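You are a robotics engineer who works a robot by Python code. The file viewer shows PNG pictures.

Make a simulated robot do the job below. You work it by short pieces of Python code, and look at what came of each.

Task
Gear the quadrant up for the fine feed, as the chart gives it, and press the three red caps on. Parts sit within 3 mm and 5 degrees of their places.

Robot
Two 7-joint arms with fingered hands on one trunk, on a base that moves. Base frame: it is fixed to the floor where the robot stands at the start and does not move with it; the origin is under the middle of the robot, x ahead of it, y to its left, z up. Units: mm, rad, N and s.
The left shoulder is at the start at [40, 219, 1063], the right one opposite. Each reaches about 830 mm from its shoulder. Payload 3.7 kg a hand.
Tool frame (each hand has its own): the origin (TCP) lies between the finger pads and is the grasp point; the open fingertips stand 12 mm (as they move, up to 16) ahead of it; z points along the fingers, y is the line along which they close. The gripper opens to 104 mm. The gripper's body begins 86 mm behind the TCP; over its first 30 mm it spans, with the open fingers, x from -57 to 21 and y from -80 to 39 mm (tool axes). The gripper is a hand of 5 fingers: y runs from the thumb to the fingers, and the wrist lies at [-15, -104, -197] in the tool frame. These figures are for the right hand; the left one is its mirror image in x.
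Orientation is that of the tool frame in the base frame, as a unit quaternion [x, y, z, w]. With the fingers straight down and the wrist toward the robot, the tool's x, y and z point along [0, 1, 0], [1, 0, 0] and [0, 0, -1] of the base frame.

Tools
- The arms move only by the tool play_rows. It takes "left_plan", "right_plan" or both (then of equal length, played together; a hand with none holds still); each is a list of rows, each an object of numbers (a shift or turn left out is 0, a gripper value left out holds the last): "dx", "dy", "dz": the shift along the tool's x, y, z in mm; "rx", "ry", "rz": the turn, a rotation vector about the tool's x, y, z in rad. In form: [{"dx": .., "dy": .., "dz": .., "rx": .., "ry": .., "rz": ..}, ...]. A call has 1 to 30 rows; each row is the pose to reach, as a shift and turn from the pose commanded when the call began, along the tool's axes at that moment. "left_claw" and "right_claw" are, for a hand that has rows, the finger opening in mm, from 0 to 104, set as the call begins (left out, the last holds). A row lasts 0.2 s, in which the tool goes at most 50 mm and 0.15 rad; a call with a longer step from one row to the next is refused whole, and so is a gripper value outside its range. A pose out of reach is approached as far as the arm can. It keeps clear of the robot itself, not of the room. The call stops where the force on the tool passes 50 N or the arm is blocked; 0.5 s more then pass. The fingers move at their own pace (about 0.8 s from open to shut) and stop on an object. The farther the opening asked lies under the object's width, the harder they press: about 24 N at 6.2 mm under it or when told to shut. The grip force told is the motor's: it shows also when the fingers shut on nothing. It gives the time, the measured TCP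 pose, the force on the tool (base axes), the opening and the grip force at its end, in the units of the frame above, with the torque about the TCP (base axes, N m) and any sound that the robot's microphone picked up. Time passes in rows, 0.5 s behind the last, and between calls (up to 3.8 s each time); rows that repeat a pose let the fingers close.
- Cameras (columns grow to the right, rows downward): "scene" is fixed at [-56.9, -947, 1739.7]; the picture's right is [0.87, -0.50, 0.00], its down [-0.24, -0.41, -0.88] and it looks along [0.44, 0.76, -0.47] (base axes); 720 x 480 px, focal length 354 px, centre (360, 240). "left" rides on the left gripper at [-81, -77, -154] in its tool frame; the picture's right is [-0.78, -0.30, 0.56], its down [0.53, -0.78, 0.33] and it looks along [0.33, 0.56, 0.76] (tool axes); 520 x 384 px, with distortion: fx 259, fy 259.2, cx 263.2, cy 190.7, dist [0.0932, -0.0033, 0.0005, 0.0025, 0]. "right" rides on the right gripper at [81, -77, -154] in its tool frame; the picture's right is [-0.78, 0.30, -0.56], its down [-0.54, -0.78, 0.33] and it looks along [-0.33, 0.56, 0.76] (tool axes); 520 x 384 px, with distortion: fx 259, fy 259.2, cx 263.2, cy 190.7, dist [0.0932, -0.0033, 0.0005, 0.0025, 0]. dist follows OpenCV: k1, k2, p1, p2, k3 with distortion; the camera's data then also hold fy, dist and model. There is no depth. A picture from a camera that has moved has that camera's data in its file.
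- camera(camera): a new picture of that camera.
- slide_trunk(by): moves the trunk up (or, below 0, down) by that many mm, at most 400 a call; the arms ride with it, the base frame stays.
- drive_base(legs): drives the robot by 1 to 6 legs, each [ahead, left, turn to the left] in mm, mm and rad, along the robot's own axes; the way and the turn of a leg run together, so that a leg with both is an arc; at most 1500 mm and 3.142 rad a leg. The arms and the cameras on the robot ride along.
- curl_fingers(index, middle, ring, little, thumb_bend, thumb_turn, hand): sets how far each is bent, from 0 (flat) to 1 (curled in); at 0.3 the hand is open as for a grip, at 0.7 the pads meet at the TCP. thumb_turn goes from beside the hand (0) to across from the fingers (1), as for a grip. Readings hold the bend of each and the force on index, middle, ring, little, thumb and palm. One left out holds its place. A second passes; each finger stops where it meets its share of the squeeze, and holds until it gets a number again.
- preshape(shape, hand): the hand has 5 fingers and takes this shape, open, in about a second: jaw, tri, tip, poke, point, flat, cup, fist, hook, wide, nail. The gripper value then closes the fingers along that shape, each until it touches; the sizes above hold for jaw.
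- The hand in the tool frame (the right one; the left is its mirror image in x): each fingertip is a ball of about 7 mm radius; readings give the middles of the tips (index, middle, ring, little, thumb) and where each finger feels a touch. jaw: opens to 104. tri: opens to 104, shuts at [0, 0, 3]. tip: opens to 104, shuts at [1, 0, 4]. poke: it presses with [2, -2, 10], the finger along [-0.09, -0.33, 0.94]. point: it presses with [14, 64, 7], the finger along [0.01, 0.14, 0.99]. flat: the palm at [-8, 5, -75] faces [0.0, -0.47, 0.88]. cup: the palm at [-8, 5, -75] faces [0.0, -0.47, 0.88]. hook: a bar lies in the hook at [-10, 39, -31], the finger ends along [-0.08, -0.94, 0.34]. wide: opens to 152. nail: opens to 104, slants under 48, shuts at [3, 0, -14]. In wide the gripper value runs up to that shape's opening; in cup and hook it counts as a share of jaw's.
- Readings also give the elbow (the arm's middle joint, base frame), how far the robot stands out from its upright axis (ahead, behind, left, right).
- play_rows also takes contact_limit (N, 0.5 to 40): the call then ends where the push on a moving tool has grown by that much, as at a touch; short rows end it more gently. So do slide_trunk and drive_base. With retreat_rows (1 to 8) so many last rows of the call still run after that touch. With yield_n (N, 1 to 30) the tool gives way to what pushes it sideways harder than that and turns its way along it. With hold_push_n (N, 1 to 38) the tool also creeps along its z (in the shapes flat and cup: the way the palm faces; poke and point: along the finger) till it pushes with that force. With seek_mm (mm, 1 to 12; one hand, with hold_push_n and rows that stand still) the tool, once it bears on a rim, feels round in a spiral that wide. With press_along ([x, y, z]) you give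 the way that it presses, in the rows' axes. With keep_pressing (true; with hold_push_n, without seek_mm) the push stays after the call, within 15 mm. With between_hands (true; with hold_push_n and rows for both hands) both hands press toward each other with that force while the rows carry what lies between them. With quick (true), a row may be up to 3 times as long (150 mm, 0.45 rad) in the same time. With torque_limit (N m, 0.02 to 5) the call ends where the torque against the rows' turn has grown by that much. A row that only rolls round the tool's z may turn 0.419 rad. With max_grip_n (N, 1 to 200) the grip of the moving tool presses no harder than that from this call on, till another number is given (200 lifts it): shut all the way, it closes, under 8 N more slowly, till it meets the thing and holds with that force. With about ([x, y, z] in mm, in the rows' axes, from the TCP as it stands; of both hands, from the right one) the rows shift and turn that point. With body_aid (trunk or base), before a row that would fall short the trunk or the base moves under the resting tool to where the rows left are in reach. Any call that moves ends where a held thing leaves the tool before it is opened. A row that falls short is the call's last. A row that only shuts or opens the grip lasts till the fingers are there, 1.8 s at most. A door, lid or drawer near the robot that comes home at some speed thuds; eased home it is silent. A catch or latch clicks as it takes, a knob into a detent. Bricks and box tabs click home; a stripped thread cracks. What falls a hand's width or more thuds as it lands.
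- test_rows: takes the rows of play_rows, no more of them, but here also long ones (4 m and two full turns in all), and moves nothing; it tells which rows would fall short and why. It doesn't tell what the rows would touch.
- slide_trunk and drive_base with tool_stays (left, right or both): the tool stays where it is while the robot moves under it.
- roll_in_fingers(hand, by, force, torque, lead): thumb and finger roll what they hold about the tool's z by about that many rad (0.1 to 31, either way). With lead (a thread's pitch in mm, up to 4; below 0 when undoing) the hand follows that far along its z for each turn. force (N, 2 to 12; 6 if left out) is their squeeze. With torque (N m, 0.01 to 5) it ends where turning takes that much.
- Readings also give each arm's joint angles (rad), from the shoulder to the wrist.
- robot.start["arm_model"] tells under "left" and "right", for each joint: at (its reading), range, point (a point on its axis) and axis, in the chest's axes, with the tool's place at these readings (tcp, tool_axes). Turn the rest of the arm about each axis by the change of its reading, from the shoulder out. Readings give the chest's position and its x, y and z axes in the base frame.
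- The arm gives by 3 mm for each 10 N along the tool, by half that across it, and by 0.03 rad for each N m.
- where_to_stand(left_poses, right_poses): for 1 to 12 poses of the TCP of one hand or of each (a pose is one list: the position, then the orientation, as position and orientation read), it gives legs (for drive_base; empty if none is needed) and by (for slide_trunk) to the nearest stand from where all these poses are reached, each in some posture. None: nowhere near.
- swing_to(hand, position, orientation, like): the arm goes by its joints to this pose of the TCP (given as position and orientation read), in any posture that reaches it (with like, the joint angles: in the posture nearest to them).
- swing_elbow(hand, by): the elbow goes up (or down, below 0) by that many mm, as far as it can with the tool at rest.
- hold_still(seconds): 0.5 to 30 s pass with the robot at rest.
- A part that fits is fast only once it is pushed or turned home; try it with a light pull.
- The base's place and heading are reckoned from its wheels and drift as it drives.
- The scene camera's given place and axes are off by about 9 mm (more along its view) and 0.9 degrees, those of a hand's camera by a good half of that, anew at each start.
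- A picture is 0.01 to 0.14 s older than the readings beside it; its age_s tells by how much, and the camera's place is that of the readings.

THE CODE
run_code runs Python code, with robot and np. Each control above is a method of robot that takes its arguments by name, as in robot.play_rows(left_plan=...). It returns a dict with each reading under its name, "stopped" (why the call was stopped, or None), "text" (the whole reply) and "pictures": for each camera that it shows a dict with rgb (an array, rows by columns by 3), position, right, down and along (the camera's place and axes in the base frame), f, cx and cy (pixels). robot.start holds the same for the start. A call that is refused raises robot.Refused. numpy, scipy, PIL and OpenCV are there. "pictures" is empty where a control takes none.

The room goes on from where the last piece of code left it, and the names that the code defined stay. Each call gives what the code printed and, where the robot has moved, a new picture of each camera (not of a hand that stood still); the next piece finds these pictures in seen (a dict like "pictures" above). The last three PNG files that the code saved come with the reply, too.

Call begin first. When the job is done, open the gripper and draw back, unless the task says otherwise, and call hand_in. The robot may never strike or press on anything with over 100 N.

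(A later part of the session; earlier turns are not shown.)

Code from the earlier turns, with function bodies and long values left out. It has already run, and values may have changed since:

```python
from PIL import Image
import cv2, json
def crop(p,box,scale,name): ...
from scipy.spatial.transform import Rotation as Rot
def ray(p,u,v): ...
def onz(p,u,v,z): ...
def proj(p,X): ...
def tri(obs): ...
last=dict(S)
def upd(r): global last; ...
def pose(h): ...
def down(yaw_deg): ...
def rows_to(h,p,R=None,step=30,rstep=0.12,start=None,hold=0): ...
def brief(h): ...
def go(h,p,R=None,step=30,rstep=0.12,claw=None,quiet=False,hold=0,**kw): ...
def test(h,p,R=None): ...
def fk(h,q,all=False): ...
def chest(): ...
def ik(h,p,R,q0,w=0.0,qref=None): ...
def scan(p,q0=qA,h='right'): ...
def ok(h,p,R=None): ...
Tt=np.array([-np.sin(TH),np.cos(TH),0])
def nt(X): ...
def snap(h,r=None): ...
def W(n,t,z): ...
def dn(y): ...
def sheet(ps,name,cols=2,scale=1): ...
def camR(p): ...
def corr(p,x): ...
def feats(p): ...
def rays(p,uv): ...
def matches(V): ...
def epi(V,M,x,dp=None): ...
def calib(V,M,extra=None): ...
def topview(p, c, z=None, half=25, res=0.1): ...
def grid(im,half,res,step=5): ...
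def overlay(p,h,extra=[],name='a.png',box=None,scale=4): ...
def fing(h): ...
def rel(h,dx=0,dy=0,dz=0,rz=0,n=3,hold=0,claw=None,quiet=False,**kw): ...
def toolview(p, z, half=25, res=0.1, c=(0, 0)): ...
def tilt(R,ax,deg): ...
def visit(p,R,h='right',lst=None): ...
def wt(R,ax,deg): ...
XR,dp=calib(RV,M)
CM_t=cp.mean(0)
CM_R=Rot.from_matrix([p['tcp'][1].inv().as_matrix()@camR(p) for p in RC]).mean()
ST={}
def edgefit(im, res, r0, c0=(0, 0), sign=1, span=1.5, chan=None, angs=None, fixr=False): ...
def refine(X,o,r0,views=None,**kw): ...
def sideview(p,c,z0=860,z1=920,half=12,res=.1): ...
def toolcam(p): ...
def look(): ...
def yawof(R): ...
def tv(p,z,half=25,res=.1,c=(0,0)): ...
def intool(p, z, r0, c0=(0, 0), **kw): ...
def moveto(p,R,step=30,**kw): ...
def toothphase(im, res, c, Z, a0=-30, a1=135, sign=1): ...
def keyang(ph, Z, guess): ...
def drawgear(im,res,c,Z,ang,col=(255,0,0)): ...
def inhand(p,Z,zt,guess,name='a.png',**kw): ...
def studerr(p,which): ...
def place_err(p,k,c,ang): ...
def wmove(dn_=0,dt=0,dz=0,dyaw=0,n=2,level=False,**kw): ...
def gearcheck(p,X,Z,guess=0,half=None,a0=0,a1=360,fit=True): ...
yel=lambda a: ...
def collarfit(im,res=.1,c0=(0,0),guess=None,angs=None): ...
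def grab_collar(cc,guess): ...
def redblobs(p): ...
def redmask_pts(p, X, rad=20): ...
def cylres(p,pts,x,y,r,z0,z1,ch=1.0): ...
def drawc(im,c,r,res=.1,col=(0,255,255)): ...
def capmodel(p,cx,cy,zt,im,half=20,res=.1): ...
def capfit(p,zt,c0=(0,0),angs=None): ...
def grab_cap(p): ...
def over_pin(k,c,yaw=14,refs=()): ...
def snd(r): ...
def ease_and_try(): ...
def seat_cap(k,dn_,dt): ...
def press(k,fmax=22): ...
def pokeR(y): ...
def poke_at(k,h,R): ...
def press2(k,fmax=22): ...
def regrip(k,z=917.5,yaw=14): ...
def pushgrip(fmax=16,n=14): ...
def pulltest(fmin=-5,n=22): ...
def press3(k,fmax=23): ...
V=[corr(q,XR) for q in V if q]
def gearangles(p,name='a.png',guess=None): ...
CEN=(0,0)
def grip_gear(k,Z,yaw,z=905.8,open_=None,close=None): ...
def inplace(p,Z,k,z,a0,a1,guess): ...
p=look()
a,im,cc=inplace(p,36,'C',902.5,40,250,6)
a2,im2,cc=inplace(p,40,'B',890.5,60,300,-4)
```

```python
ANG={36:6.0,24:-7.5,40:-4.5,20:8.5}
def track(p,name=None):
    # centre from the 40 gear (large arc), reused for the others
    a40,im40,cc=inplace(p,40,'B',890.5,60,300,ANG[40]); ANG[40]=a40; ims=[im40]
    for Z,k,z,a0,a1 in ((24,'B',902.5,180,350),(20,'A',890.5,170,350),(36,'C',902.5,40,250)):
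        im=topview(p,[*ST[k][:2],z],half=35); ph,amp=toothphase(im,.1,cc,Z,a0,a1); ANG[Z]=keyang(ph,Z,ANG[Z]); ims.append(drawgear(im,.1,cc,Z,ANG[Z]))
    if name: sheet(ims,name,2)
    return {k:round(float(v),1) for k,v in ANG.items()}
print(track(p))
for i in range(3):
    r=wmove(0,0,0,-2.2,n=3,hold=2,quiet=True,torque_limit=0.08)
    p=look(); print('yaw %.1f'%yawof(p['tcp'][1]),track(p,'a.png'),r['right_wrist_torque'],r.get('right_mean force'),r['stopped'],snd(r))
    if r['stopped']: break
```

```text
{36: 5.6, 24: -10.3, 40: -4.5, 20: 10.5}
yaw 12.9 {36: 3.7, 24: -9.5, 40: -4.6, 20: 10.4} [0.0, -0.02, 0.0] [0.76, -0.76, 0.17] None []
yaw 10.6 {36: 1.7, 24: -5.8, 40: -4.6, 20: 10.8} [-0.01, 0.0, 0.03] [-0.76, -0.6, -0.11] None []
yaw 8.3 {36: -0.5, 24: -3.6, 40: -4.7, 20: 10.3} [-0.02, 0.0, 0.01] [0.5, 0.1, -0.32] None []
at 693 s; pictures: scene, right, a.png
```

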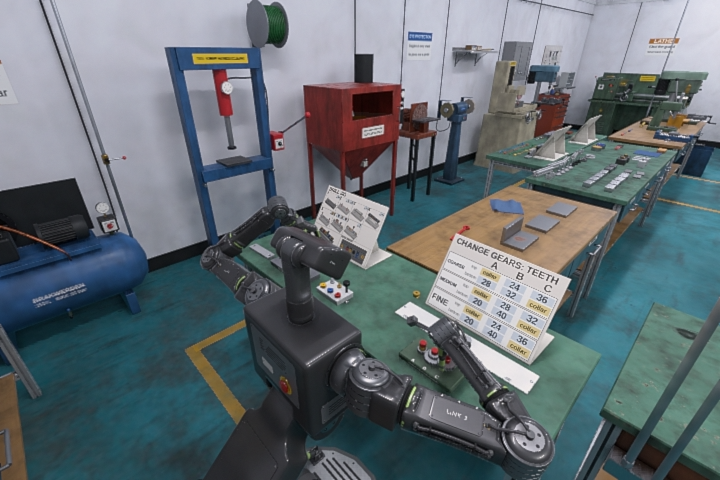

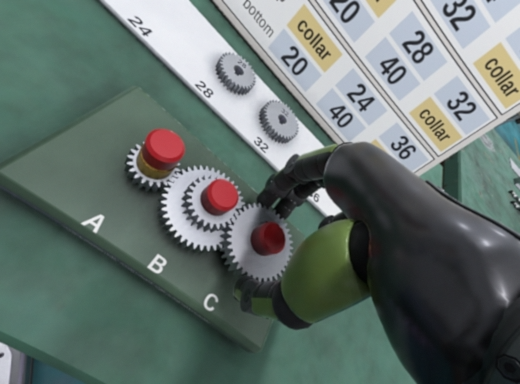

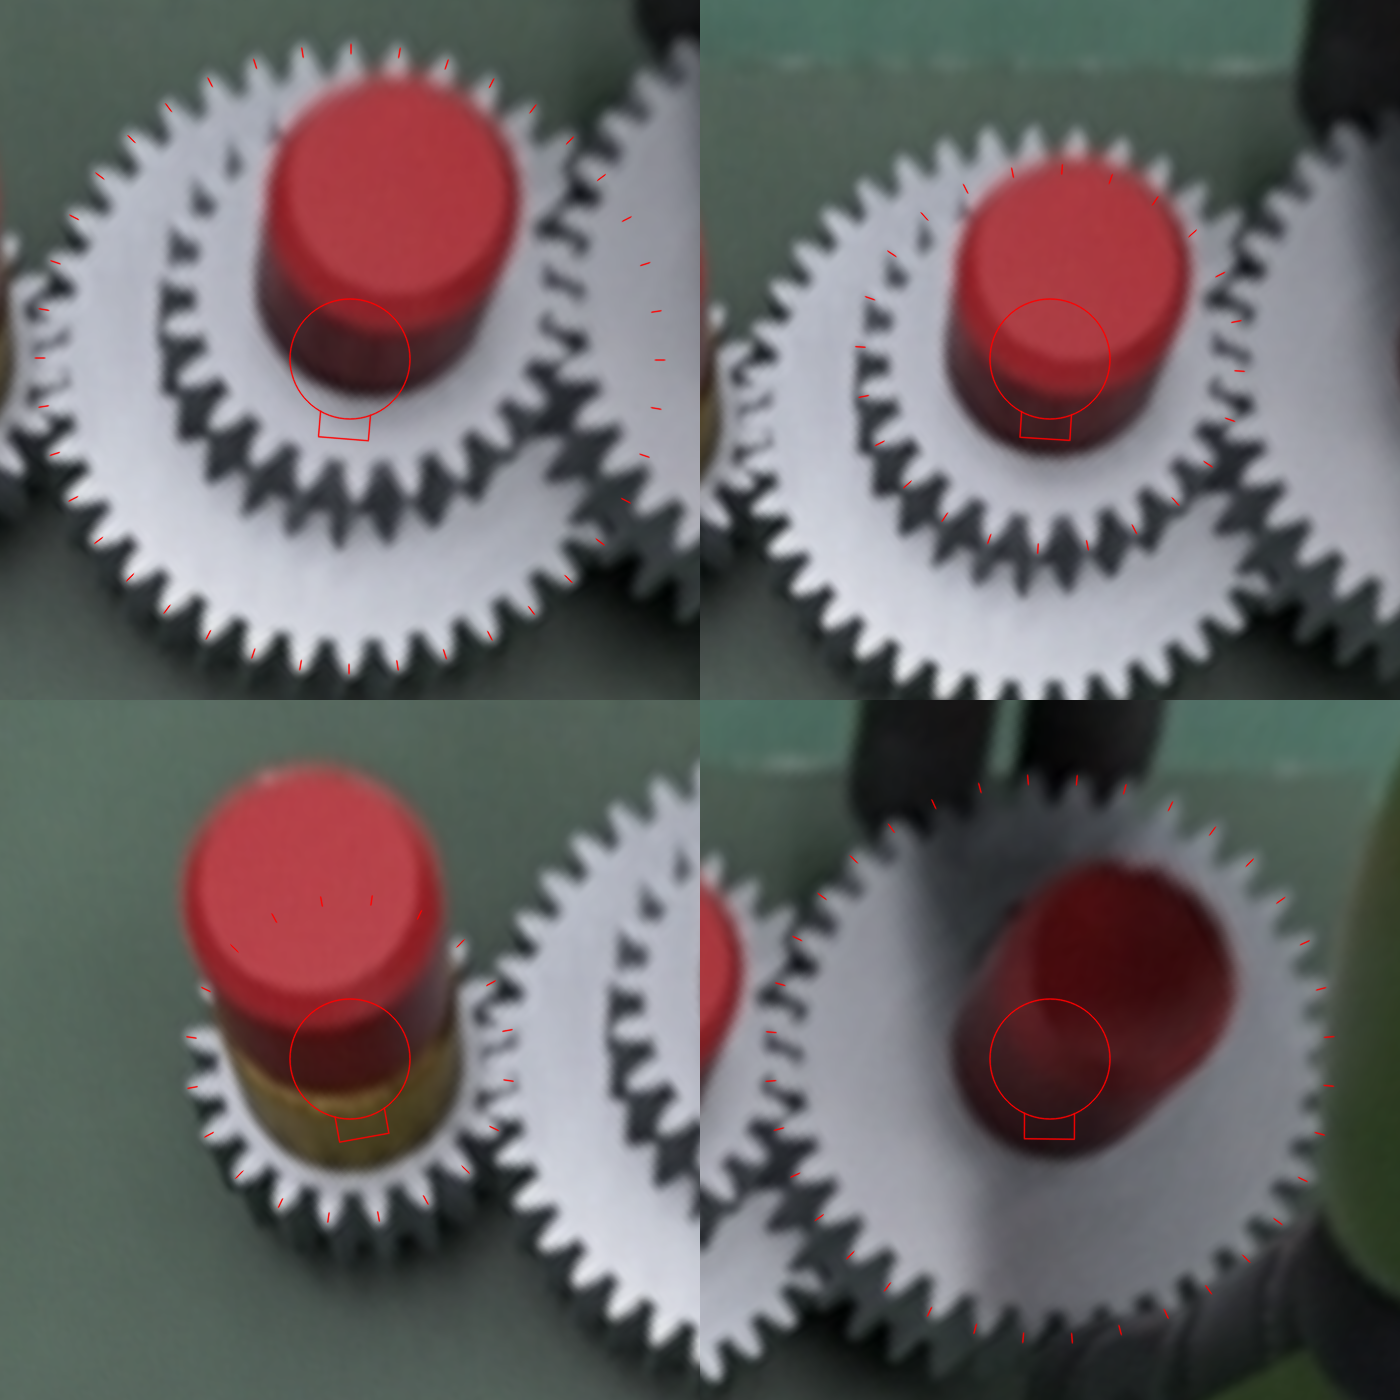

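```python
r=wmove(0,0,0,-1.7,n=3,hold=2,quiet=True,torque_limit=0.08)
p=look(); print('yaw %.1f'%yawof(p['tcp'][1]),track(p),r['right_wrist_torque'],r.get('right_mean force'),r['stopped'],snd(r))
r=wmove(0,0,0,1.2,n=3,hold=2,quiet=True,torque_limit=0.08)
p=look(); print('yaw %.1f'%yawof(p['tcp'][1]),track(p),r['right_wrist_torque'],r.get('right_mean force'),r['stopped'],snd(r))
rel('right',n=3,claw=58,quiet=True); rel('right',n=3,claw=76,quiet=True)
wmove(0,0,45,n=5,quiet=True)
moveto(W(520,-550,965),dn(25),quiet=True)
p=look(); print(track(p,'a.png'))
```

```text
yaw 6.9 {36: -1.5, 24: -2.0, 40: -4.7, 20: 10.7} [0.0, -0.02, 0.03] [-0.12, -1.1, 0.07] None []
yaw 7.9 {36: -2.4, 24: -0.9, 40: -4.7, 20: 10.3} [-0.02, -0.03, 0.04] [0.18, -1.23, -0.41] None []
{36: -1.8, 24: -1.3, 40: -4.5, 20: 10.1}
at 701 s; pictures: scene, right, a.png
```

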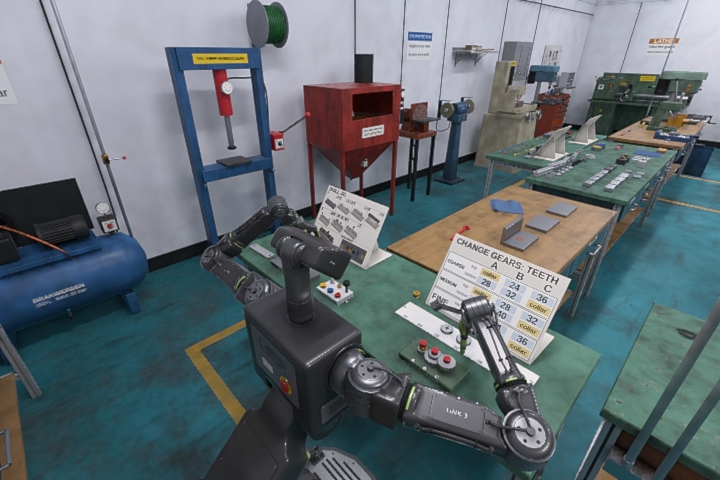

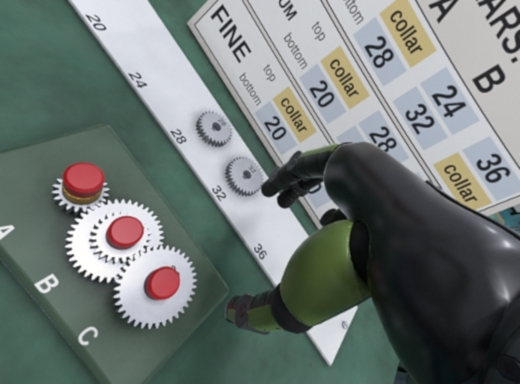

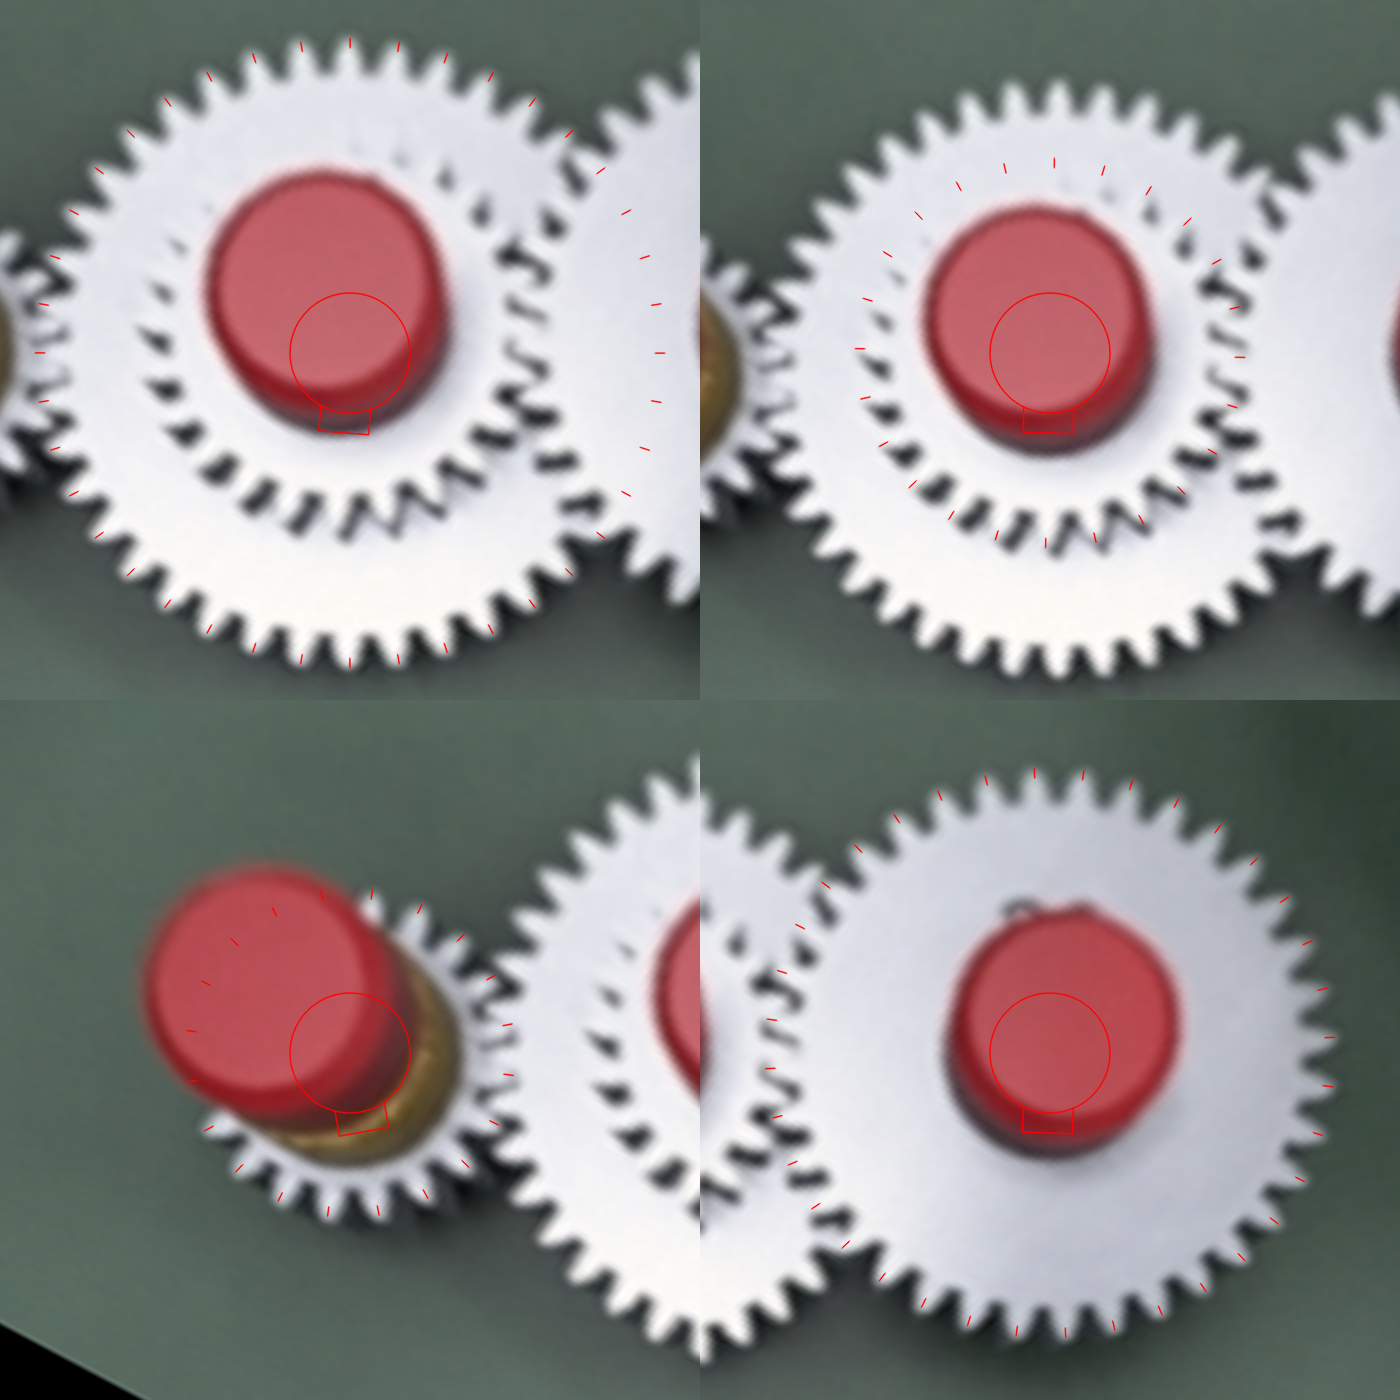

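```python
grip_gear('B',40,6,z=893.5,close=(63,55))
def track2(p,name=None):
    a40,im40,cc=inplace(p,40,'B',890.5,110,260,ANG[40]); ANG[40]=a40; ims=[im40]
    a20,im20,c2=inplace(p,20,'A',890.5,150,350,ANG[20]); ANG[20]=a20; ims.append(im20)
    if name: sheet(ims,name,2)
    return {k:round(float(ANG[k]),1) for k in (40,20)},np.round(cc,1),np.round(c2,1)
p=look(); print('yaw %.1f'%yawof(p['tcp'][1]),track2(p,'a.png'))
```

```text
z 945.1  need dn 1.08 dt 0.56  key now 0.39  tilt [-0.03  0.02]
z 902.1  need dn 0.06 dt -0.48  key now 0.26  tilt [-0.36  0.12]
right pos [ 572.6 -355.6  893.9] yaw 20.9 z [-0.007  0.    -1.   ] F [0.3, 0.7, -0.5] T [-0.01, 0.01, -0.04] gap 76.4 grip 0.1 stopped: None
 tips [[8.9, 45.1, 4.1], [-9.1, 45.2, 4.2]] [-0.5, -46.1, 2.6] ff [0.0, 0.0, 0.1, 0.1, 0.0, 0.1] touch None
right pos [ 572.8 -355.6  894. ] yaw 20.8 z [-0.006  0.002 -1.   ] F [0.7, -0.6, -0.1] T [-0.01, 0.03, -0.04] gap 64.7 grip 0.1 stopped: None
 tips [[9.8, 39.3, 4.4], [-8.7, 38.9, 4.3]] [0.1, -39.8, 3.4] ff [0.1, 0.1, 0.0, 0.0, 0.1, 0.1] touch None
right pos [ 573.1 -355.3  894.2] yaw 20.8 z [-0.006  0.002 -1.   ] F [1.8, 1.4, -0.3] T [0.0, 0.0, 0.0] gap 55.3 grip 2.1 stopped: None
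 tips [[9.1, 34.3, 4.0], [-9.2, 35.5, 3.9]] [-0.5, -35.7, 2.8] ff [2.1, 2.5, 0.1, 0.0, 2.9, 0.0] touch [[7.3, 31.9, 3.6], [-7.7, 31.1, 4.2], None, None, [0.6, -30.0, 3.4]]
yaw 6.1 ({40: -5.1, 20: 9.9}, array([0., 0.]), array([-0.3,  0.6]))
at 710 s; pictures: scene, right, a.png
```

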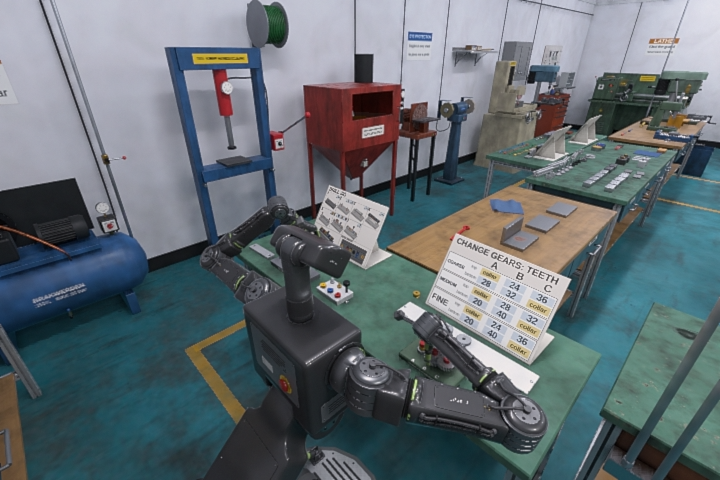

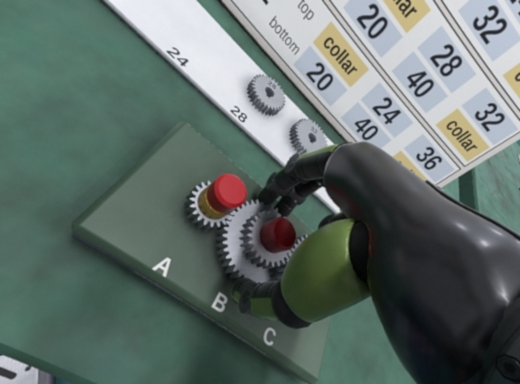

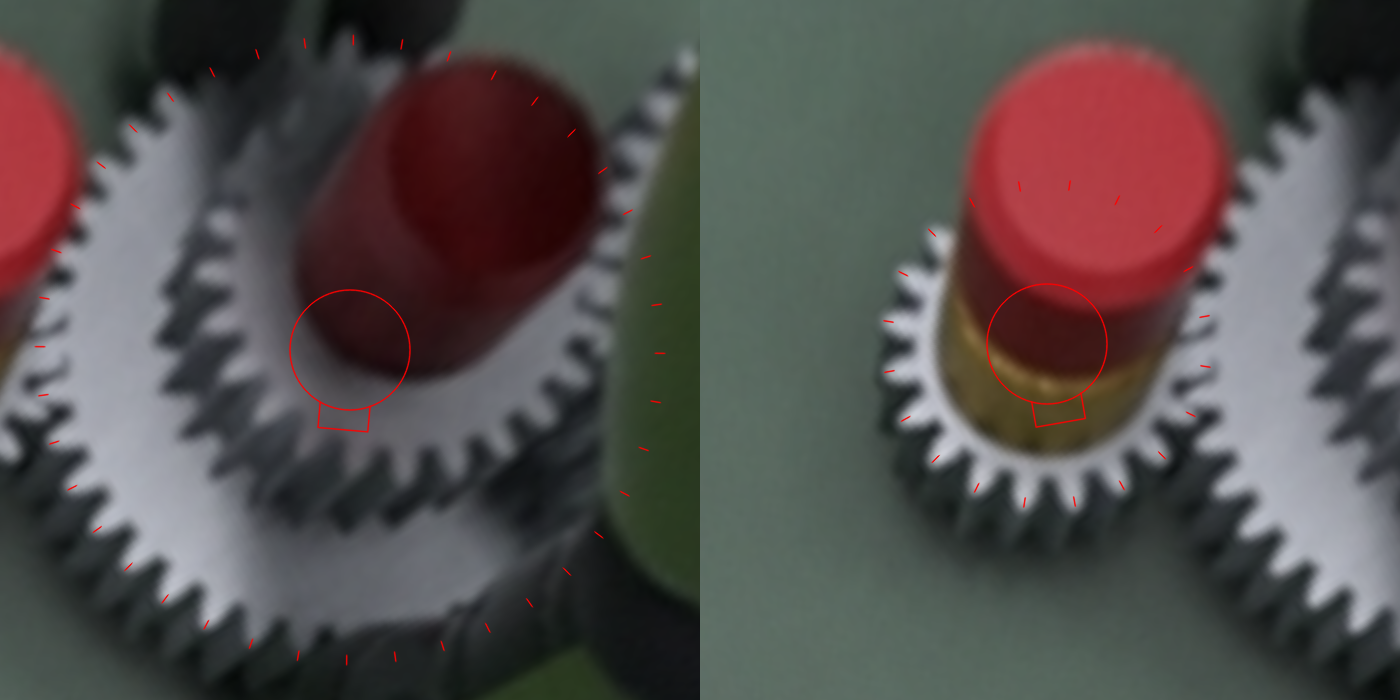

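```python
rel('right',n=4,claw=52)
p=look(); print('yaw %.1f'%yawof(p['tcp'][1]),track2(p))
for i in range(6):
    r=wmove(0,0,0,1.4,n=3,hold=2,quiet=True,torque_limit=0.09)
    p=look(); print('yaw %.1f'%yawof(p['tcp'][1]),track2(p,'a.png'),r['right_wrist_torque'],r.get('right_mean force'),r['stopped'],snd(r))
    if r['stopped'] or ANG[20]<1.5: break
```

```text
right pos [ 573.  -354.9  893.3] yaw 20.8 z [-0.003  0.002 -1.   ] F [0.7, 0.7, 1.3] T [-0.02, -0.04, 0.03] gap 54.2 grip 6.9 stopped: None
 tips [[9.1, 34.3, 4.0], [-9.2, 35.5, 3.9]] [-0.3, -34.3, 2.8] ff [3.1, 4.1, 0.1, 0.0, 6.1, 0.1] touch [[6.6, 31.6, 4.2], [-8.6, 31.2, 4.4], None, None, [0.1, -30.5, 2.8]]
yaw 6.1 ({40: -4.4, 20: 9.5}, array([-0.3,  0. ]), array([-0.6,  0.3]))
yaw 7.4 ({40: -3.2, 20: 7.3}, array([-0.6, -0.6]), array([-0.6, -0.6])) [-0.01, 0.01, 0.02] [0.1, 1.01, 0.14] None []
yaw 8.7 ({40: -2.7, 20: 5.6}, array([-0.3, -0.6]), array([ 0. , -0.6])) [0.0, 0.0, -0.05] [0.22, 0.76, 0.53] None []
yaw 10.2 ({40: -2.0, 20: 4.6}, array([ 0.3, -0.6]), array([ 0.3, -0.3])) [0.01, -0.01, -0.05] [0.57, 1.65, 0.11] None []
yaw 11.4 ({40: -0.6, 20: 1.9}, array([0., 0.]), array([0. , 0.3])) [-0.01, 0.0, -0.04] [-0.12, 2.27, -0.07] None []
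yaw 13.2 ({40: 1.7, 20: -1.7}, array([-0.3, -0.6]), array([-0.3, -0.6])) [-0.04, -0.01, -0.01] [-0.11, 1.71, -0.11] None []
at 717 s; pictures: scene, right, a.png
```

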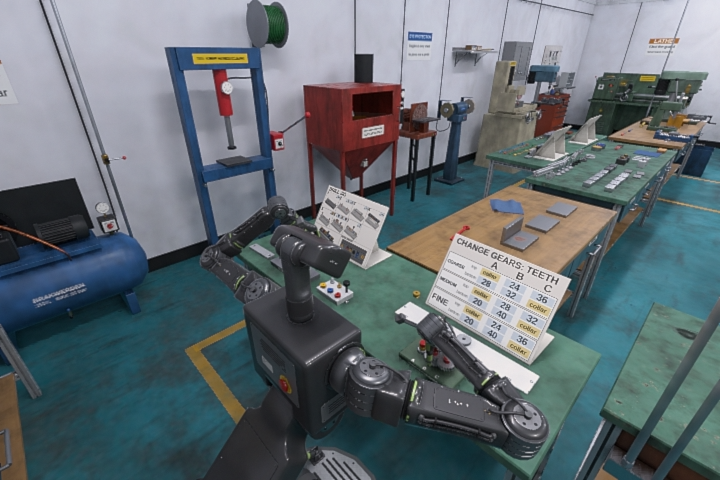

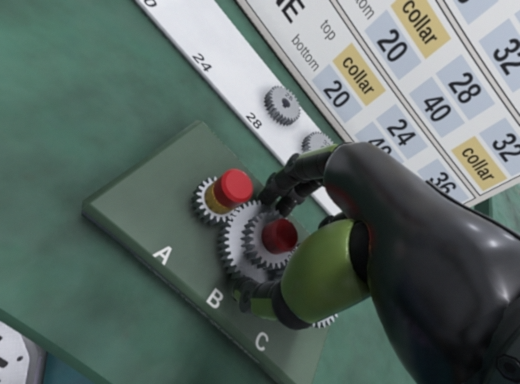

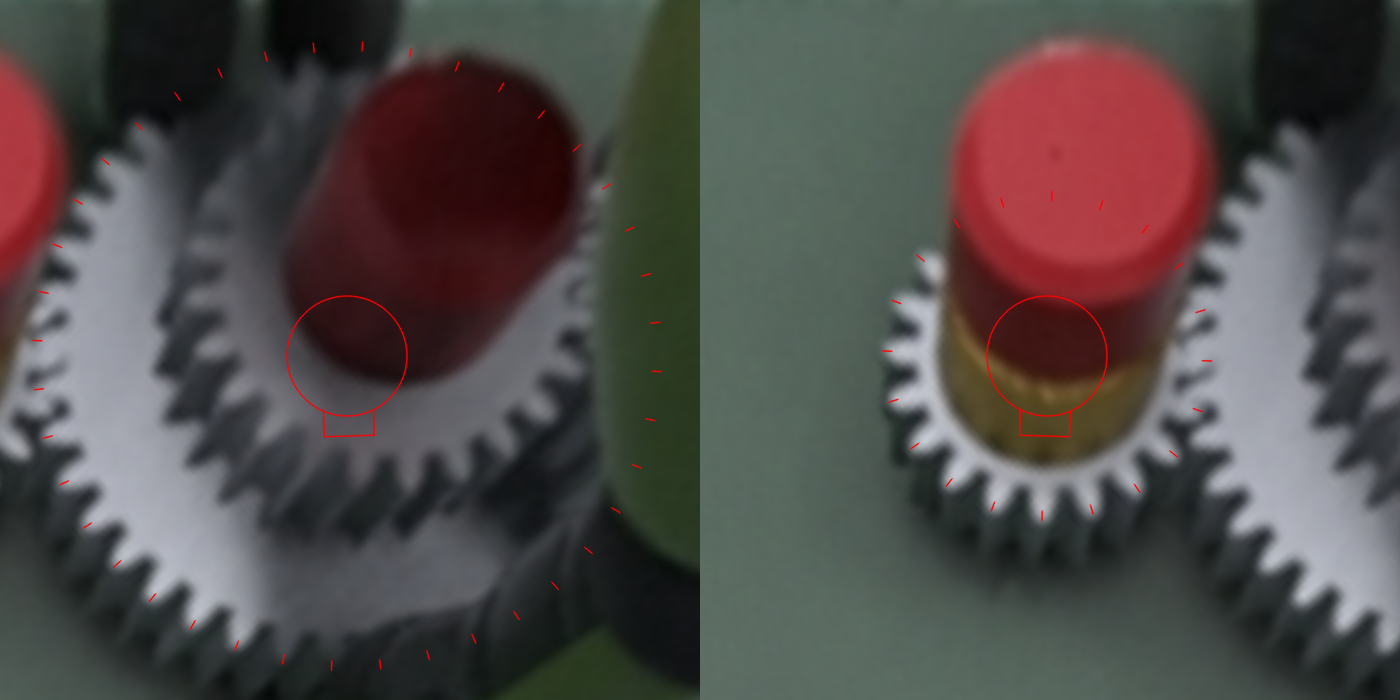

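```python
for i in range(6):
    r=wmove(0,0,0,1.3,n=3,hold=2,quiet=True,torque_limit=0.09)
    old=ANG[20]
    p=look(); print('yaw %.1f'%yawof(p['tcp'][1]),track2(p,'a.png'),r['right_wrist_torque'],r.get('right_mean force'),r['stopped'],snd(r))
    if r['stopped'] or abs(r['right_wrist_torque'][2])>0.12: break
```

```text
yaw 14.2 ({40: 2.3, 20: -3.7}, array([0.6, 0. ]), array([0.3, 0. ])) [-0.01, -0.02, -0.04] [-0.58, 2.34, 0.27] None []
yaw 15.5 ({40: 3.9, 20: -7.0}, array([-0.3, -1.2]), array([-0.3, -1.2])) [0.02, -0.02, -0.02] [-0.74, 1.99, 0.14] None []
yaw 17.0 ({40: 5.4, 20: -9.4}, array([ 0. , -0.9]), array([ 0. , -0.9])) [0.03, -0.01, -0.05] [-0.25, 2.69, -0.26] None []
yaw 18.4 ({40: 6.0, 20: -11.9}, array([-0.3, -0.6]), array([-0.3, -0.3])) [0.04, 0.03, -0.07] [-0.59, 2.63, -0.03] None []
yaw 19.5 ({40: 7.1, 20: -14.2}, array([-0.3, -1.2]), array([-0.3, -1.2])) [-0.02, 0.01, -0.04] [-0.4, 2.5, 0.04] None []
yaw 20.6 ({40: 8.4, 20: -16.0}, array([ 0.6, -1.2]), array([ 0.6, -1.2])) [0.0, 0.01, -0.07] [-0.15, 3.8, -0.61] None []
at 724 s; pictures: scene, right, a.png
```

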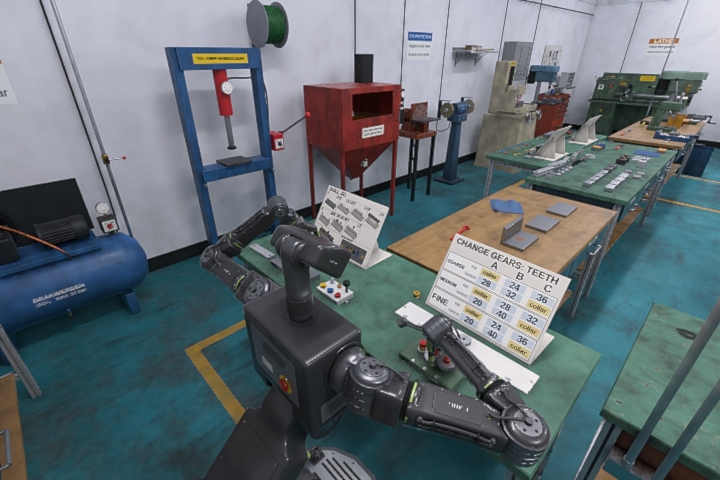

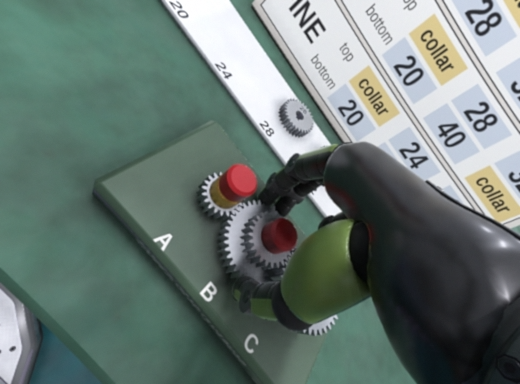

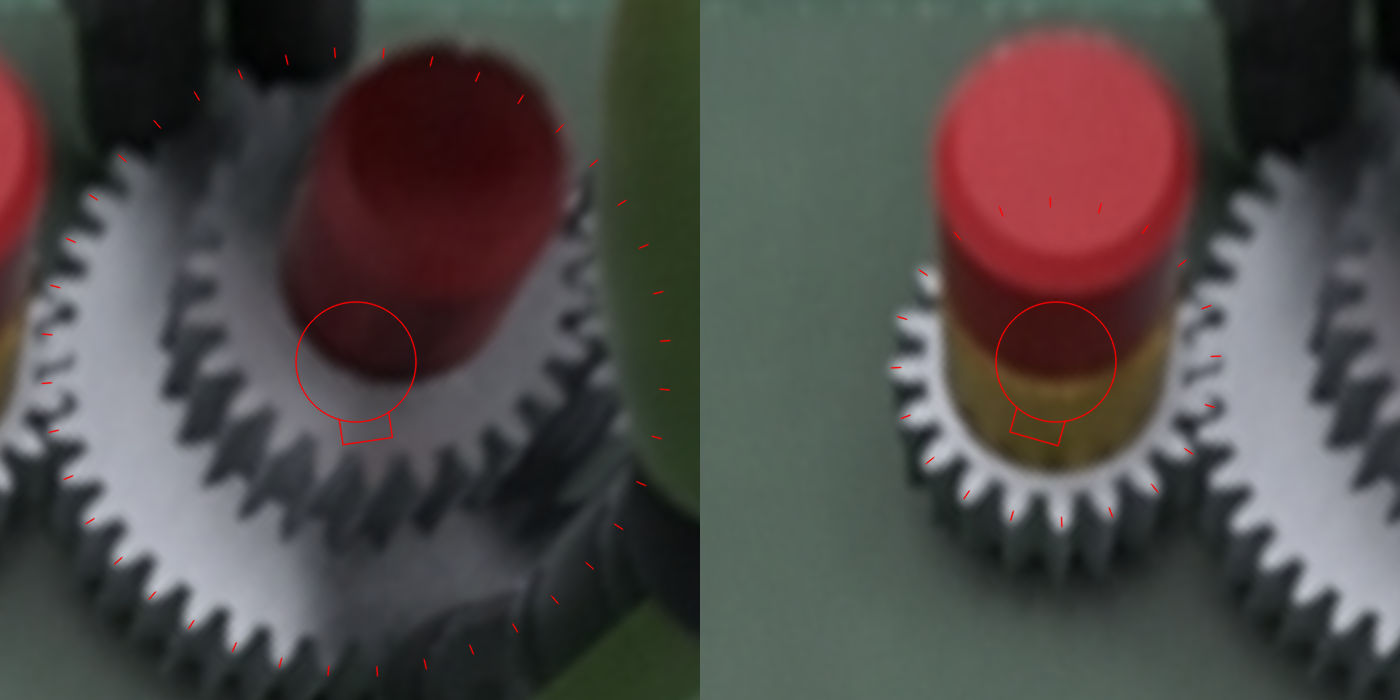

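```python
import os
print(sorted(os.listdir('.'))[:400])
a24,im24,cc=inplace(p,24,'B',902.5,170,340,3); print(a24,cc)
Image.fromarray(im24).save('a.png')
```

```text
['.link', '.mark', '.new', '.shown', 'a.png', 'b.png', 'c.png', 'now.json', 'pics', 'printed.txt']
10.054228220253208 (np.float64(2.220446049250313e-16), np.float64(-1.2))
at 724 s; pictures: a.png
```

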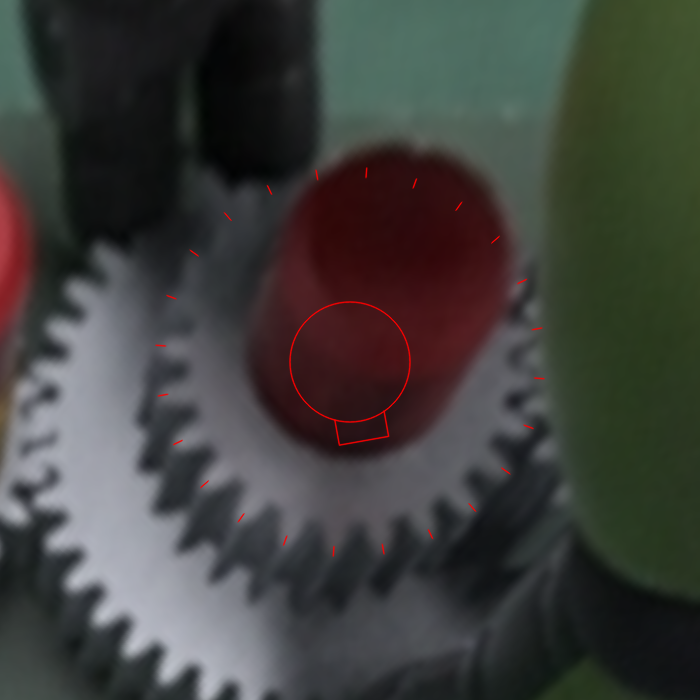

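```python
fs=sorted(os.listdir('pics')); print(len(fs),fs[:10],fs[-30:])
```

```text
1042 ['000_left.json', '000_left.png', '000_right.json', '000_right.png', '000_scene.json', '000_scene.png', '001_left.json', '001_left.png', '001_right.json', '001_right.png'] ['862_right.json', '862_right.png', '864_right.json', '864_right.png', '866_right.json', '866_right.png', '867_left.json', '867_left.png', '867_right.json', '867_right.png', '867_scene.json', '867_scene.png', '869_right.json', '869_right.png', '871_right.json', '871_right.png', '873_right.json', '873_right.png', '875_right.json', '875_right.png', '877_right.json', '877_right.png', '879_right.json', '879_right.png', '880_left.json', '880_left.png', '880_right.json', '880_right.png', '880_scene.json', '880_scene.png']
at 724 s; pictures: none, as the robot has not moved
```

```python
print(open('pics/879_right.json').read())
R_=[f[:-5] for f in fs if f.endswith('_right.json')]
def load(n):
    j=json.load(open('pics/%s.json'%n)); q={k:(np.array(v) if isinstance(v,list) else v) for k,v in j.items()}
    q['rgb']=np.array(Image.open('pics/%s.png'%n).convert('RGB')); return q
q=load(R_[-1]); print(q.keys())
```

```text
{"position": [462.3, -333.2, 1048.8], "right": [0.6907, -0.4636, 0.5551], "down": [-0.3272, -0.8848, -0.3318], "along": [0.645, 0.0476, -0.7628], "f": 259.0, "cx": 263.2, "cy": 190.7, "fy": 259.2, "dist": [0.0932, -0.0033, 0.0005, 0.0025, 0], "model": "radial", "age_s": 0.038}
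dict_keys(['position', 'right', 'down', 'along', 'f', 'cx', 'cy', 'fy', 'dist', 'model', 'age_s', 'rgb'])
at 724 s; pictures: none, as the robot has not moved
```

```python
def tcp_of(q):
    Rt=Rot.from_matrix(camR(q))*CM_R.inv(); return q['position']-Rt.apply(CM_t),Rt
def phase(q,Z,k,z,a0,a1):
    im=topview(q,[*ST[k][:2],z],half=0.75*Z+5,res=.2)
    best=max(((toothphase(im,.2,(x,y),Z,a0,a1),x,y) for x in np.arange(-1.2,1.21,.4) for y in np.arange(-1.2,1.21,.4)),key=lambda t:t[0][1])
    return keyang(best[0][0],Z,0),best[0][1]
H={}
for n in R_:
    if int(n[:3])<380: continue
    q=corr(load(n),XR); t,R=tcp_of(q); x=nt(t); H[n]=(q,x,yawof(R))
print([(n[:3],H[n][1].round(0).tolist()) for n in H][::3])
```

```text
[('380', [504.0, -555.0, 956.0]), ('390', [622.0, -578.0, 868.0]), ('396', [622.0, -579.0, 878.0]), ('404', [465.0, -530.0, 930.0]), ('409', [465.0, -532.0, 905.0]), ('420', [501.0, -789.0, 930.0]), ('427', [470.0, -728.0, 886.0]), ('434', [469.0, -732.0, 864.0]), ('444', [462.0, -443.0, 954.0]), ('449', [464.0, -444.0, 916.0]), ('454', [464.0, -444.0, 916.0]), ('460', [464.0, -443.0, 916.0]), ('465', [464.0, -443.0, 917.0]), ('471', [464.0, -443.0, 916.0]), ('477', [464.0, -443.0, 916.0]), ('487', [504.0, -522.0, 964.0]), ('497', [546.0, -769.0, 862.0]), ('504', [546.0, -771.0, 878.0]), ('511', [464.0, -490.0, 935.0]), ('515', [465.0, -488.0, 933.0]), ('521', [465.0, -487.0, 916.0]), ('527', [463.0, -488.0, 915.0]), ('533', [464.0, -488.0, 915.0]), ('547', [552.0, -639.0, 885.0]), ('557', [550.0, -640.0, 877.0]), ('564', [464.0, -532.0, 935.0]), ('569', [463.0, -531.0, 917.0]), ('577', [467.0, -536.0, 936.0]), ('599', [520.0, -569.0, 965.0]), ('606', [468.0, -537.0, 938.0]), ('625', [462.0, -534.0, 941.0]), ('634', [463.0, -531.0, 918.0]), ('640', [463.0,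 -530.0, 917.0]), ('646', [463.0, -531.0, 917.0]), ('652', [464.0, -530.0, 916.0]), ('658', [463.0, -532.0, 917.0]), ('663', [462.0, -532.0, 917.0]), ('669', [463.0, -530.0, 917.0]), ('675', [463.0, -531.0, 917.0]), ('681', [463.0, -531.0, 919.0]), ('690', [464.0, -488.0, 917.0]), ('698', [465.0, -489.0, 919.0]), ('706', [464.0, -488.0, 957.0]), ('716', [465.0, -488.0, 931.0]), ('722', [466.0, -488.0, 929.0]), ('728', [465.0, -488.0, 929.0]), ('734', [465.0, -487.0, 929.0]), ('743', [464.0, -534.0, 944.0]), ('751', [464.0, -533.0, 929.0]), ('757', [464.0, -535.0, 929.0]), ('763', [463.0, -534.0, 930.0]), ('775', [465.0, -442.0, 931.0]), ('781', [464.0, -442.0, 931.0]), ('787', [466.0, -442.0, 930.0]), ('793', [465.0, -442.0, 930.0]), ('801', [509.0, -561.0, 975.0]), ('808', [561.0, -545.0, 965.0]), ('815', [489.0, -566.0, 949.0]), ('825', [465.0, -532.0, 905.0]), ('830', [466.0, -533.0, 905.0]), ('835', [466.0, -533.0, 905.0]), ('844', [520.0, -551.0, 967.0]), ('853', [465.0, -488.0, 894.0]), ('858', [465.0, -487.0, 893.0]), ('864', [466.0, -488.0, 893.0]), ('869', [466.0, -488.0, 894.0]), ('875', [466.0, -487.0, 894.0]), ('880', [464.0, -488.0, 894.0])]
at 724 s; pictures: none, as the robot has not moved
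```

```python
for n,(q,x,y) in H.items():
    i=int(n[:3])
    if not(505<=i<=705 or i>=845): continue
    if x[0]>530 : continue
    s=''
    for Z,k,z,a0,a1 in ((20,'A',890.5,150,340),(40,'B',890.5,130,270),(24,'B',902.5,160,290),(36,'C',902.5,150,340)):
        a,amp=phase(q,Z,k,z,a0,a1); s+='  %d: %5.1f (%2.0f)'%(Z,a,amp)
    print(i,x.round(0),'%.0f'%y,s)
```

```text
508 [ 464. -486.  954.] 12   20:  -0.2 (35)  40:  -1.9 (25)  24:  -2.9 (22)  36:  -0.9 (16)
510 [ 464. -490.  935.] 12   20:  -0.1 (36)  40:  -1.4 (27)  24:  -2.0 (22)  36:   0.1 (16)
511 [ 464. -490.  935.] 12   20:  -0.1 (36)  40:  -1.4 (27)  24:  -2.0 (22)  36:   0.1 (16)
513 [ 465. -488.  933.] 12   20:   0.0 (35)  40:  -1.6 (26)  24:  -0.9 (19)  36:  -0.1 (16)
514 [ 465. -488.  933.] 12   20:   0.0 (33)  40:  -1.6 (25)  24:  -0.9 (19)  36:  -0.1 (15)
515 [ 465. -488.  933.] 12   20:   0.0 (39)  40:  -1.6 (29)  24:  -0.9 (22)  36:  -0.1 (18)
517 [ 465. -488.  915.] 12   20:   0.4 (35)  40:  -1.2 (25)  24:  -0.2 (14)  36:  -0.2 (18)
519 [ 465. -488.  915.] 12   20:   0.4 (34)  40:  -1.4 (24)  24:   1.7 (14)  36:  -0.2 (18)
521 [ 465. -487.  916.] 12   20:  -0.8 (37)  40:  -1.2 (26)  24:   1.9 (13)  36:  -0.1 (20)
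523 [ 464. -487.  915.] 12   20:  -0.6 (33)  40:  -1.2 (24)  24:  -0.3 (12)  36:  -0.0 (17)
525 [ 465. -487.  915.] 12   20:  -0.6 (35)  40:  -1.2 (25)  24:  -4.3 (12)  36:  -0.1 (19)
527 [ 463. -488.  915.] 12   20:   1.8 (30)  40:  -0.1 (23)  24:   0.5 (12)  36:  -0.4 (19)
529 [ 464. -488.  915.] 12   20:   1.8 (32)  40:  -0.2 (24)  24:   0.4 (13)  36:  -0.3 (19)
531 [ 464. -488.  915.] 12   20:   1.8 (31)  40:  -0.2 (24)  24:   0.1 (13)  36:  -0.3 (19)
533 [ 464. -488.  915.] 12   20:   1.8 (31)  40:  -0.1 (23)  24:   0.2 (12)  36:  -0.3 (18)
534 [ 464. -488.  915.] 12   20:   1.8 (31)  40:  -0.1 (23)  24:   0.2 (12)  36:  -0.3 (18)
561 [ 464. -533.  954.] 12   20:   1.5 (37)  40:  -2.3 (33)  24:  -2.7 (37)  36:   0.4 (25)
563 [ 464. -532.  935.] 12   20:   1.0 (37)  40:  -2.4 (33)  24:  -3.6 (36)  36:   0.1 (23)
564 [ 464. -532.  935.] 12   20:   1.0 (38)  40:  -2.4 (34)  24:  -3.6 (37)  36:   0.1 (23)
566 [ 463. -532.  932.] 12   20:   1.8 (36)  40:  -2.2 (33)  24:  -2.7 (35)  36:  -0.2 (22)
568 [ 463. -531.  917.] 12   20:   1.2 (36)  40:  -2.6 (34)  24:  -3.1 (35)  36:   0.0 (17)
569 [ 463. -531.  917.] 12   20:   1.2 (38)  40:  -2.6 (35)  24:  -3.1 (37)  36:   0.0 (18)
575 [ 467. -536.  936.] 12   20:   1.1 (39)  40:  -2.4 (36)  24:  -3.6 (38)  36:   0.0 (27)
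576 [ 467. -536.  936.] 12   20:   1.1 (38)  40:  -2.4 (36)  24:  -3.6 (38)  36:   0.0 (27)
577 [ 467. -536.  936.] 12   20:   1.1 (39)  40:  -2.4 (37)  24:  -3.6 (38)  36:   0.0 (28)
592 [ 466. -534.  936.] 12   20:   1.3 (38)  40:  -3.3 (35)  24:  -5.6 (38)  36:   3.0 (24)
596 [ 506. -569.  963.] 20   20:   1.2 (32)  40:  -3.0 (38)  24:  -6.5 (38)  36:   2.7 (39)
599 [ 520. -569.  965.] 27   20:   6.0 ( 4)  40:  -1.8 (15)  24:  -6.1 (30)  36:   2.3 (35)
600 [ 520. -569.  965.] 27   20:   6.1 ( 4)  40:  -1.8 (17)  24:  -6.1 (33)  36:   2.3 (39)
605 [ 468. -537.  938.] 44   20:   0.2 (11)  40:  -3.3 (13)  24:  -6.5 (16)  36:   1.8 (20)
606 [ 468. -537.  938.] 44   20:   0.2 (12)  40:  -3.3 (15)  24:  -6.5 (19)  36:   1.8 (23)
607 [ 468. -537.  938.] 44   20:   0.2 (11)  40:  -3.3 (13)  24:  -6.5 (16)  36:   1.8 (20)
617 [ 467. -537.  945.] 44   20:   0.7 (12)  40:  -2.9 (16)  24:  -6.3 (19)  36:   1.3 (27)
625 [ 462. -534.  941.] 14   20:   0.6 (36)  40:  -2.6 (34)  24:  -5.0 (37)  36:   1.9 (20)
627 [ 464. -532.  917.] 14   20:   1.8 (40)  40:  -2.8 (38)  24:  -4.9 (38)  36:   1.9 (17)
633 [ 463. -531.  918.] 14   20:   1.7 (37)  40:  -2.8 (36)  24:  -3.4 (37)  36:   0.2 (19)
634 [ 463. -531.  918.] 14   20:   1.7 (35)  40:  -2.8 (34)  24:  -3.4 (34)  36:   0.2 (18)
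636 [ 463. -531.  917.] 14   20:   1.7 (35)  40:  -2.8 (34)  24:  -3.4 (34)  36:  -0.3 (18)
638 [ 464. -531.  917.] 14   20:   0.9 (38)  40:  -3.1 (35)  24:  -3.9 (36)  36:   0.2 (19)
640 [ 463. -530.  917.] 14   20:   0.9 (36)  40:  -3.0 (35)  24:  -3.8 (36)  36:   0.7 (18)
642 [ 463. -531.  917.] 14   20:   2.0 (35)  40:  -2.9 (35)  24:  -4.5 (36)  36:   1.5 (18)
644 [ 463. -531.  917.] 14   20:   1.1 (33)  40:  -2.9 (32)  24:  -3.8 (33)  36:   1.0 (17)
646 [ 463. -531.  917.] 14   20:   1.4 (33)  40:  -3.1 (34)  24:  -4.9 (34)  36:   0.8 (17)
648 [ 463. -531.  917.] 14   20:   1.4 (38)  40:  -3.2 (38)  24:  -4.2 (38)  36:  -0.0 (20)
650 [ 464. -531.  916.] 14   20:   0.9 (38)  40:  -3.2 (38)  24:  -4.3 (39)  36:  -0.1 (21)
652 [ 464. -530.  916.] 14   20:   0.9 (34)  40:  -2.5 (32)  24:  -4.4 (34)  36:  -0.0 (17)
654 [ 464. -530.  916.] 14   20:   1.1 (32)  40:  -3.1 (30)  24:  -4.2 (32)  36:   0.1 (17)
656 [ 464. -530.  916.] 14   20:   1.1 (38)  40:  -3.1 (36)  24:  -4.2 (37)  36:   0.0 (20)
658 [ 463. -532.  917.] 14   20:   1.3 (33)  40:  -2.8 (32)  24:  -3.3 (33)  36:   2.4 (12)
659 [ 463. -532.  917.] 14   20:   1.3 (39)  40:  -2.8 (37)  24:  -3.3 (38)  36:   2.4 (14)
661 [ 463. -532.  917.] 14   20:   1.1 (38)  40:  -2.9 (36)  24:  -3.5 (37)  36:   2.3 (14)
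663 [ 462. -532.  917.] 14   20:   1.1 (36)  40:  -2.8 (35)  24:  -3.5 (36)  36:   4.2 (14)
665 [ 463. -531.  915.] 14   20:   1.9 (34)  40:  -2.8 (33)  24:  -4.4 (34)  36:   1.6 (17)
667 [ 463. -531.  915.] 14   20:   1.8 (34)  40:  -2.9 (33)  24:  -4.5 (35)  36:   1.5 (17)
669 [ 463. -530.  917.] 14   20:   1.7 (35)  40:  -3.0 (35)  24:  -4.0 (36)  36:   0.8 (18)
671 [ 463. -530.  917.] 14   20:   1.7 (36)  40:  -2.9 (35)  24:  -3.9 (36)  36:   0.4 (19)
673 [ 463. -533.  917.] 14   20:   1.9 (35)  40:  -2.6 (33)  24:  -2.9 (34)  36:   3.0 (13)
675 [ 463. -531.  917.] 14   20:   1.7 (34)  40:  -2.9 (32)  24:  -4.5 (34)  36:   0.4 (18)
677 [ 463. -531.  917.] 14   20:   0.7 (34)  40:  -2.7 (32)  24:  -4.2 (34)  36:  -0.4 (18)
679 [ 463. -531.  917.] 14   20:   1.8 (35)  40:  -2.8 (34)  24:  -4.4 (35)  36:   0.4 (19)
681 [ 463. -531.  919.] 14   20:   0.8 (35)  40:  -3.1 (35)  24:  -4.1 (35)  36:   0.8 (18)
682 [ 463. -531.  919.] 14   20:   0.8 (35)  40:  -3.1 (34)  24:  -4.1 (34)  36:   0.8 (18)
688 [ 464. -487.  940.] 14   20:   1.0 (39)  40:  -3.0 (29)  24:  -4.7 (21)  36:   1.6 (13)
690 [ 464. -488.  917.] 14   20:   0.7 (34)  40:  -2.8 (26)  24:  -4.4 (18)  36:   1.0 (12)
694 [ 465. -489.  918.] 14   20:   1.0 (32)  40:  -1.6 (25)  24:  -2.7 (15)  36:   1.6 (16)
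696 [ 465. -489.  919.] 14   20:   1.0 (37)  40:  -1.5 (28)  24:  -2.5 (18)  36:   2.0 (18)
698 [ 465. -489.  919.] 14   20:   0.9 (34)  40:  -1.6 (26)  24:  -2.7 (16)  36:   1.5 (17)
700 [ 464. -489.  918.] 14   20:   1.1 (38)  40:  -1.7 (29)  24:  -1.2 (18)  36:   1.9 (19)
701 [ 464. -489.  918.] 14   20:   1.1 (35)  40:  -1.7 (26)  24:  -1.1 (16)  36:   1.9 (18)
847 [ 464. -488.  945.] 6   20:   8.9 (38)  40:   3.7 (28)  24:  -0.1 (22)  36:  -1.1 ( 8)
849 [ 465. -487.  902.] 6   20:  -8.6 (37)  40:   3.6 (25)  24:  -1.6 (19)  36:  -2.9 ( 7)
853 [ 465. -488.  894.] 6   20:  -8.0 (35)  40:   4.1 (25)  24:  -1.1 (17)  36:  -1.0 ( 3)
854 [ 465. -488.  894.] 6   20:  -8.0 (36)  40:   4.1 (25)  24:  -1.1 (17)  36:  -1.0 ( 3)
856 [ 465. -487.  894.] 6   20:   7.9 (39)  40:  -4.5 (27)  24:  -0.1 (19)  36:  -2.4 ( 3)
858 [ 465. -487.  893.] 7   20:   6.7 (34)  40:  -3.5 (23)  24:   0.9 (16)  36:  -2.1 ( 4)
860 [ 465. -488.  892.] 9   20:   5.1 (36)  40:  -3.0 (25)  24:   1.4 (16)  36:  -1.8 ( 6)
862 [ 464. -488.  893.] 10   20:   4.2 (34)  40:  -2.4 (24)  24:   1.8 (14)  36:  -2.1 ( 7)
864 [ 466. -488.  893.] 11   20:   1.1 (37)  40:  -0.3 (26)  24:   2.6 (17)  36:  -1.7 ( 9)
866 [ 465. -487.  893.] 13   20:  -2.5 (34)  40:   1.2 (24)  24:   4.2 (14)  36:  -2.9 ( 7)
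867 [ 465. -487.  893.] 13   20:  -2.5 (34)  40:   1.2 (23)  24:   4.2 (14)  36:  -2.9 ( 7)
869 [ 466. -488.  894.] 14   20:  -4.8 (34)  40:   2.6 (25)  24:   5.2 (15)  36:  -1.9 ( 7)
871 [ 464. -486.  894.] 15   20:  -7.0 (38)  40:  -4.4 (28)  24:   6.4 (16)  36:  -2.9 ( 9)
873 [ 464. -487.  894.] 17   20:   8.2 (34)  40:  -3.3 (25)  24:   7.3 (14)  36:  -0.7 ( 8)
875 [ 466. -487.  894.] 18   20:   6.1 (35)  40:  -2.5 (25)  24:  -7.3 (15)  36:  -4.2 ( 8)
877 [ 465. -487.  893.] 19   20:   4.2 (33)  40:  -1.5 (24)  24:  -5.2 (14)  36:  -4.8 ( 8)
879 [ 464. -488.  894.] 21   20:   2.2 (34)  40:  -0.5 (25)  24:  -5.3 (14)  36:   4.9 ( 9)
880 [ 464. -488.  894.] 21   20:   2.2 (37)  40:  -0.5 (27)  24:  -5.2 (16)  36:   4.9 (10)
at 724 s; pictures: none, as the robot has not moved
```

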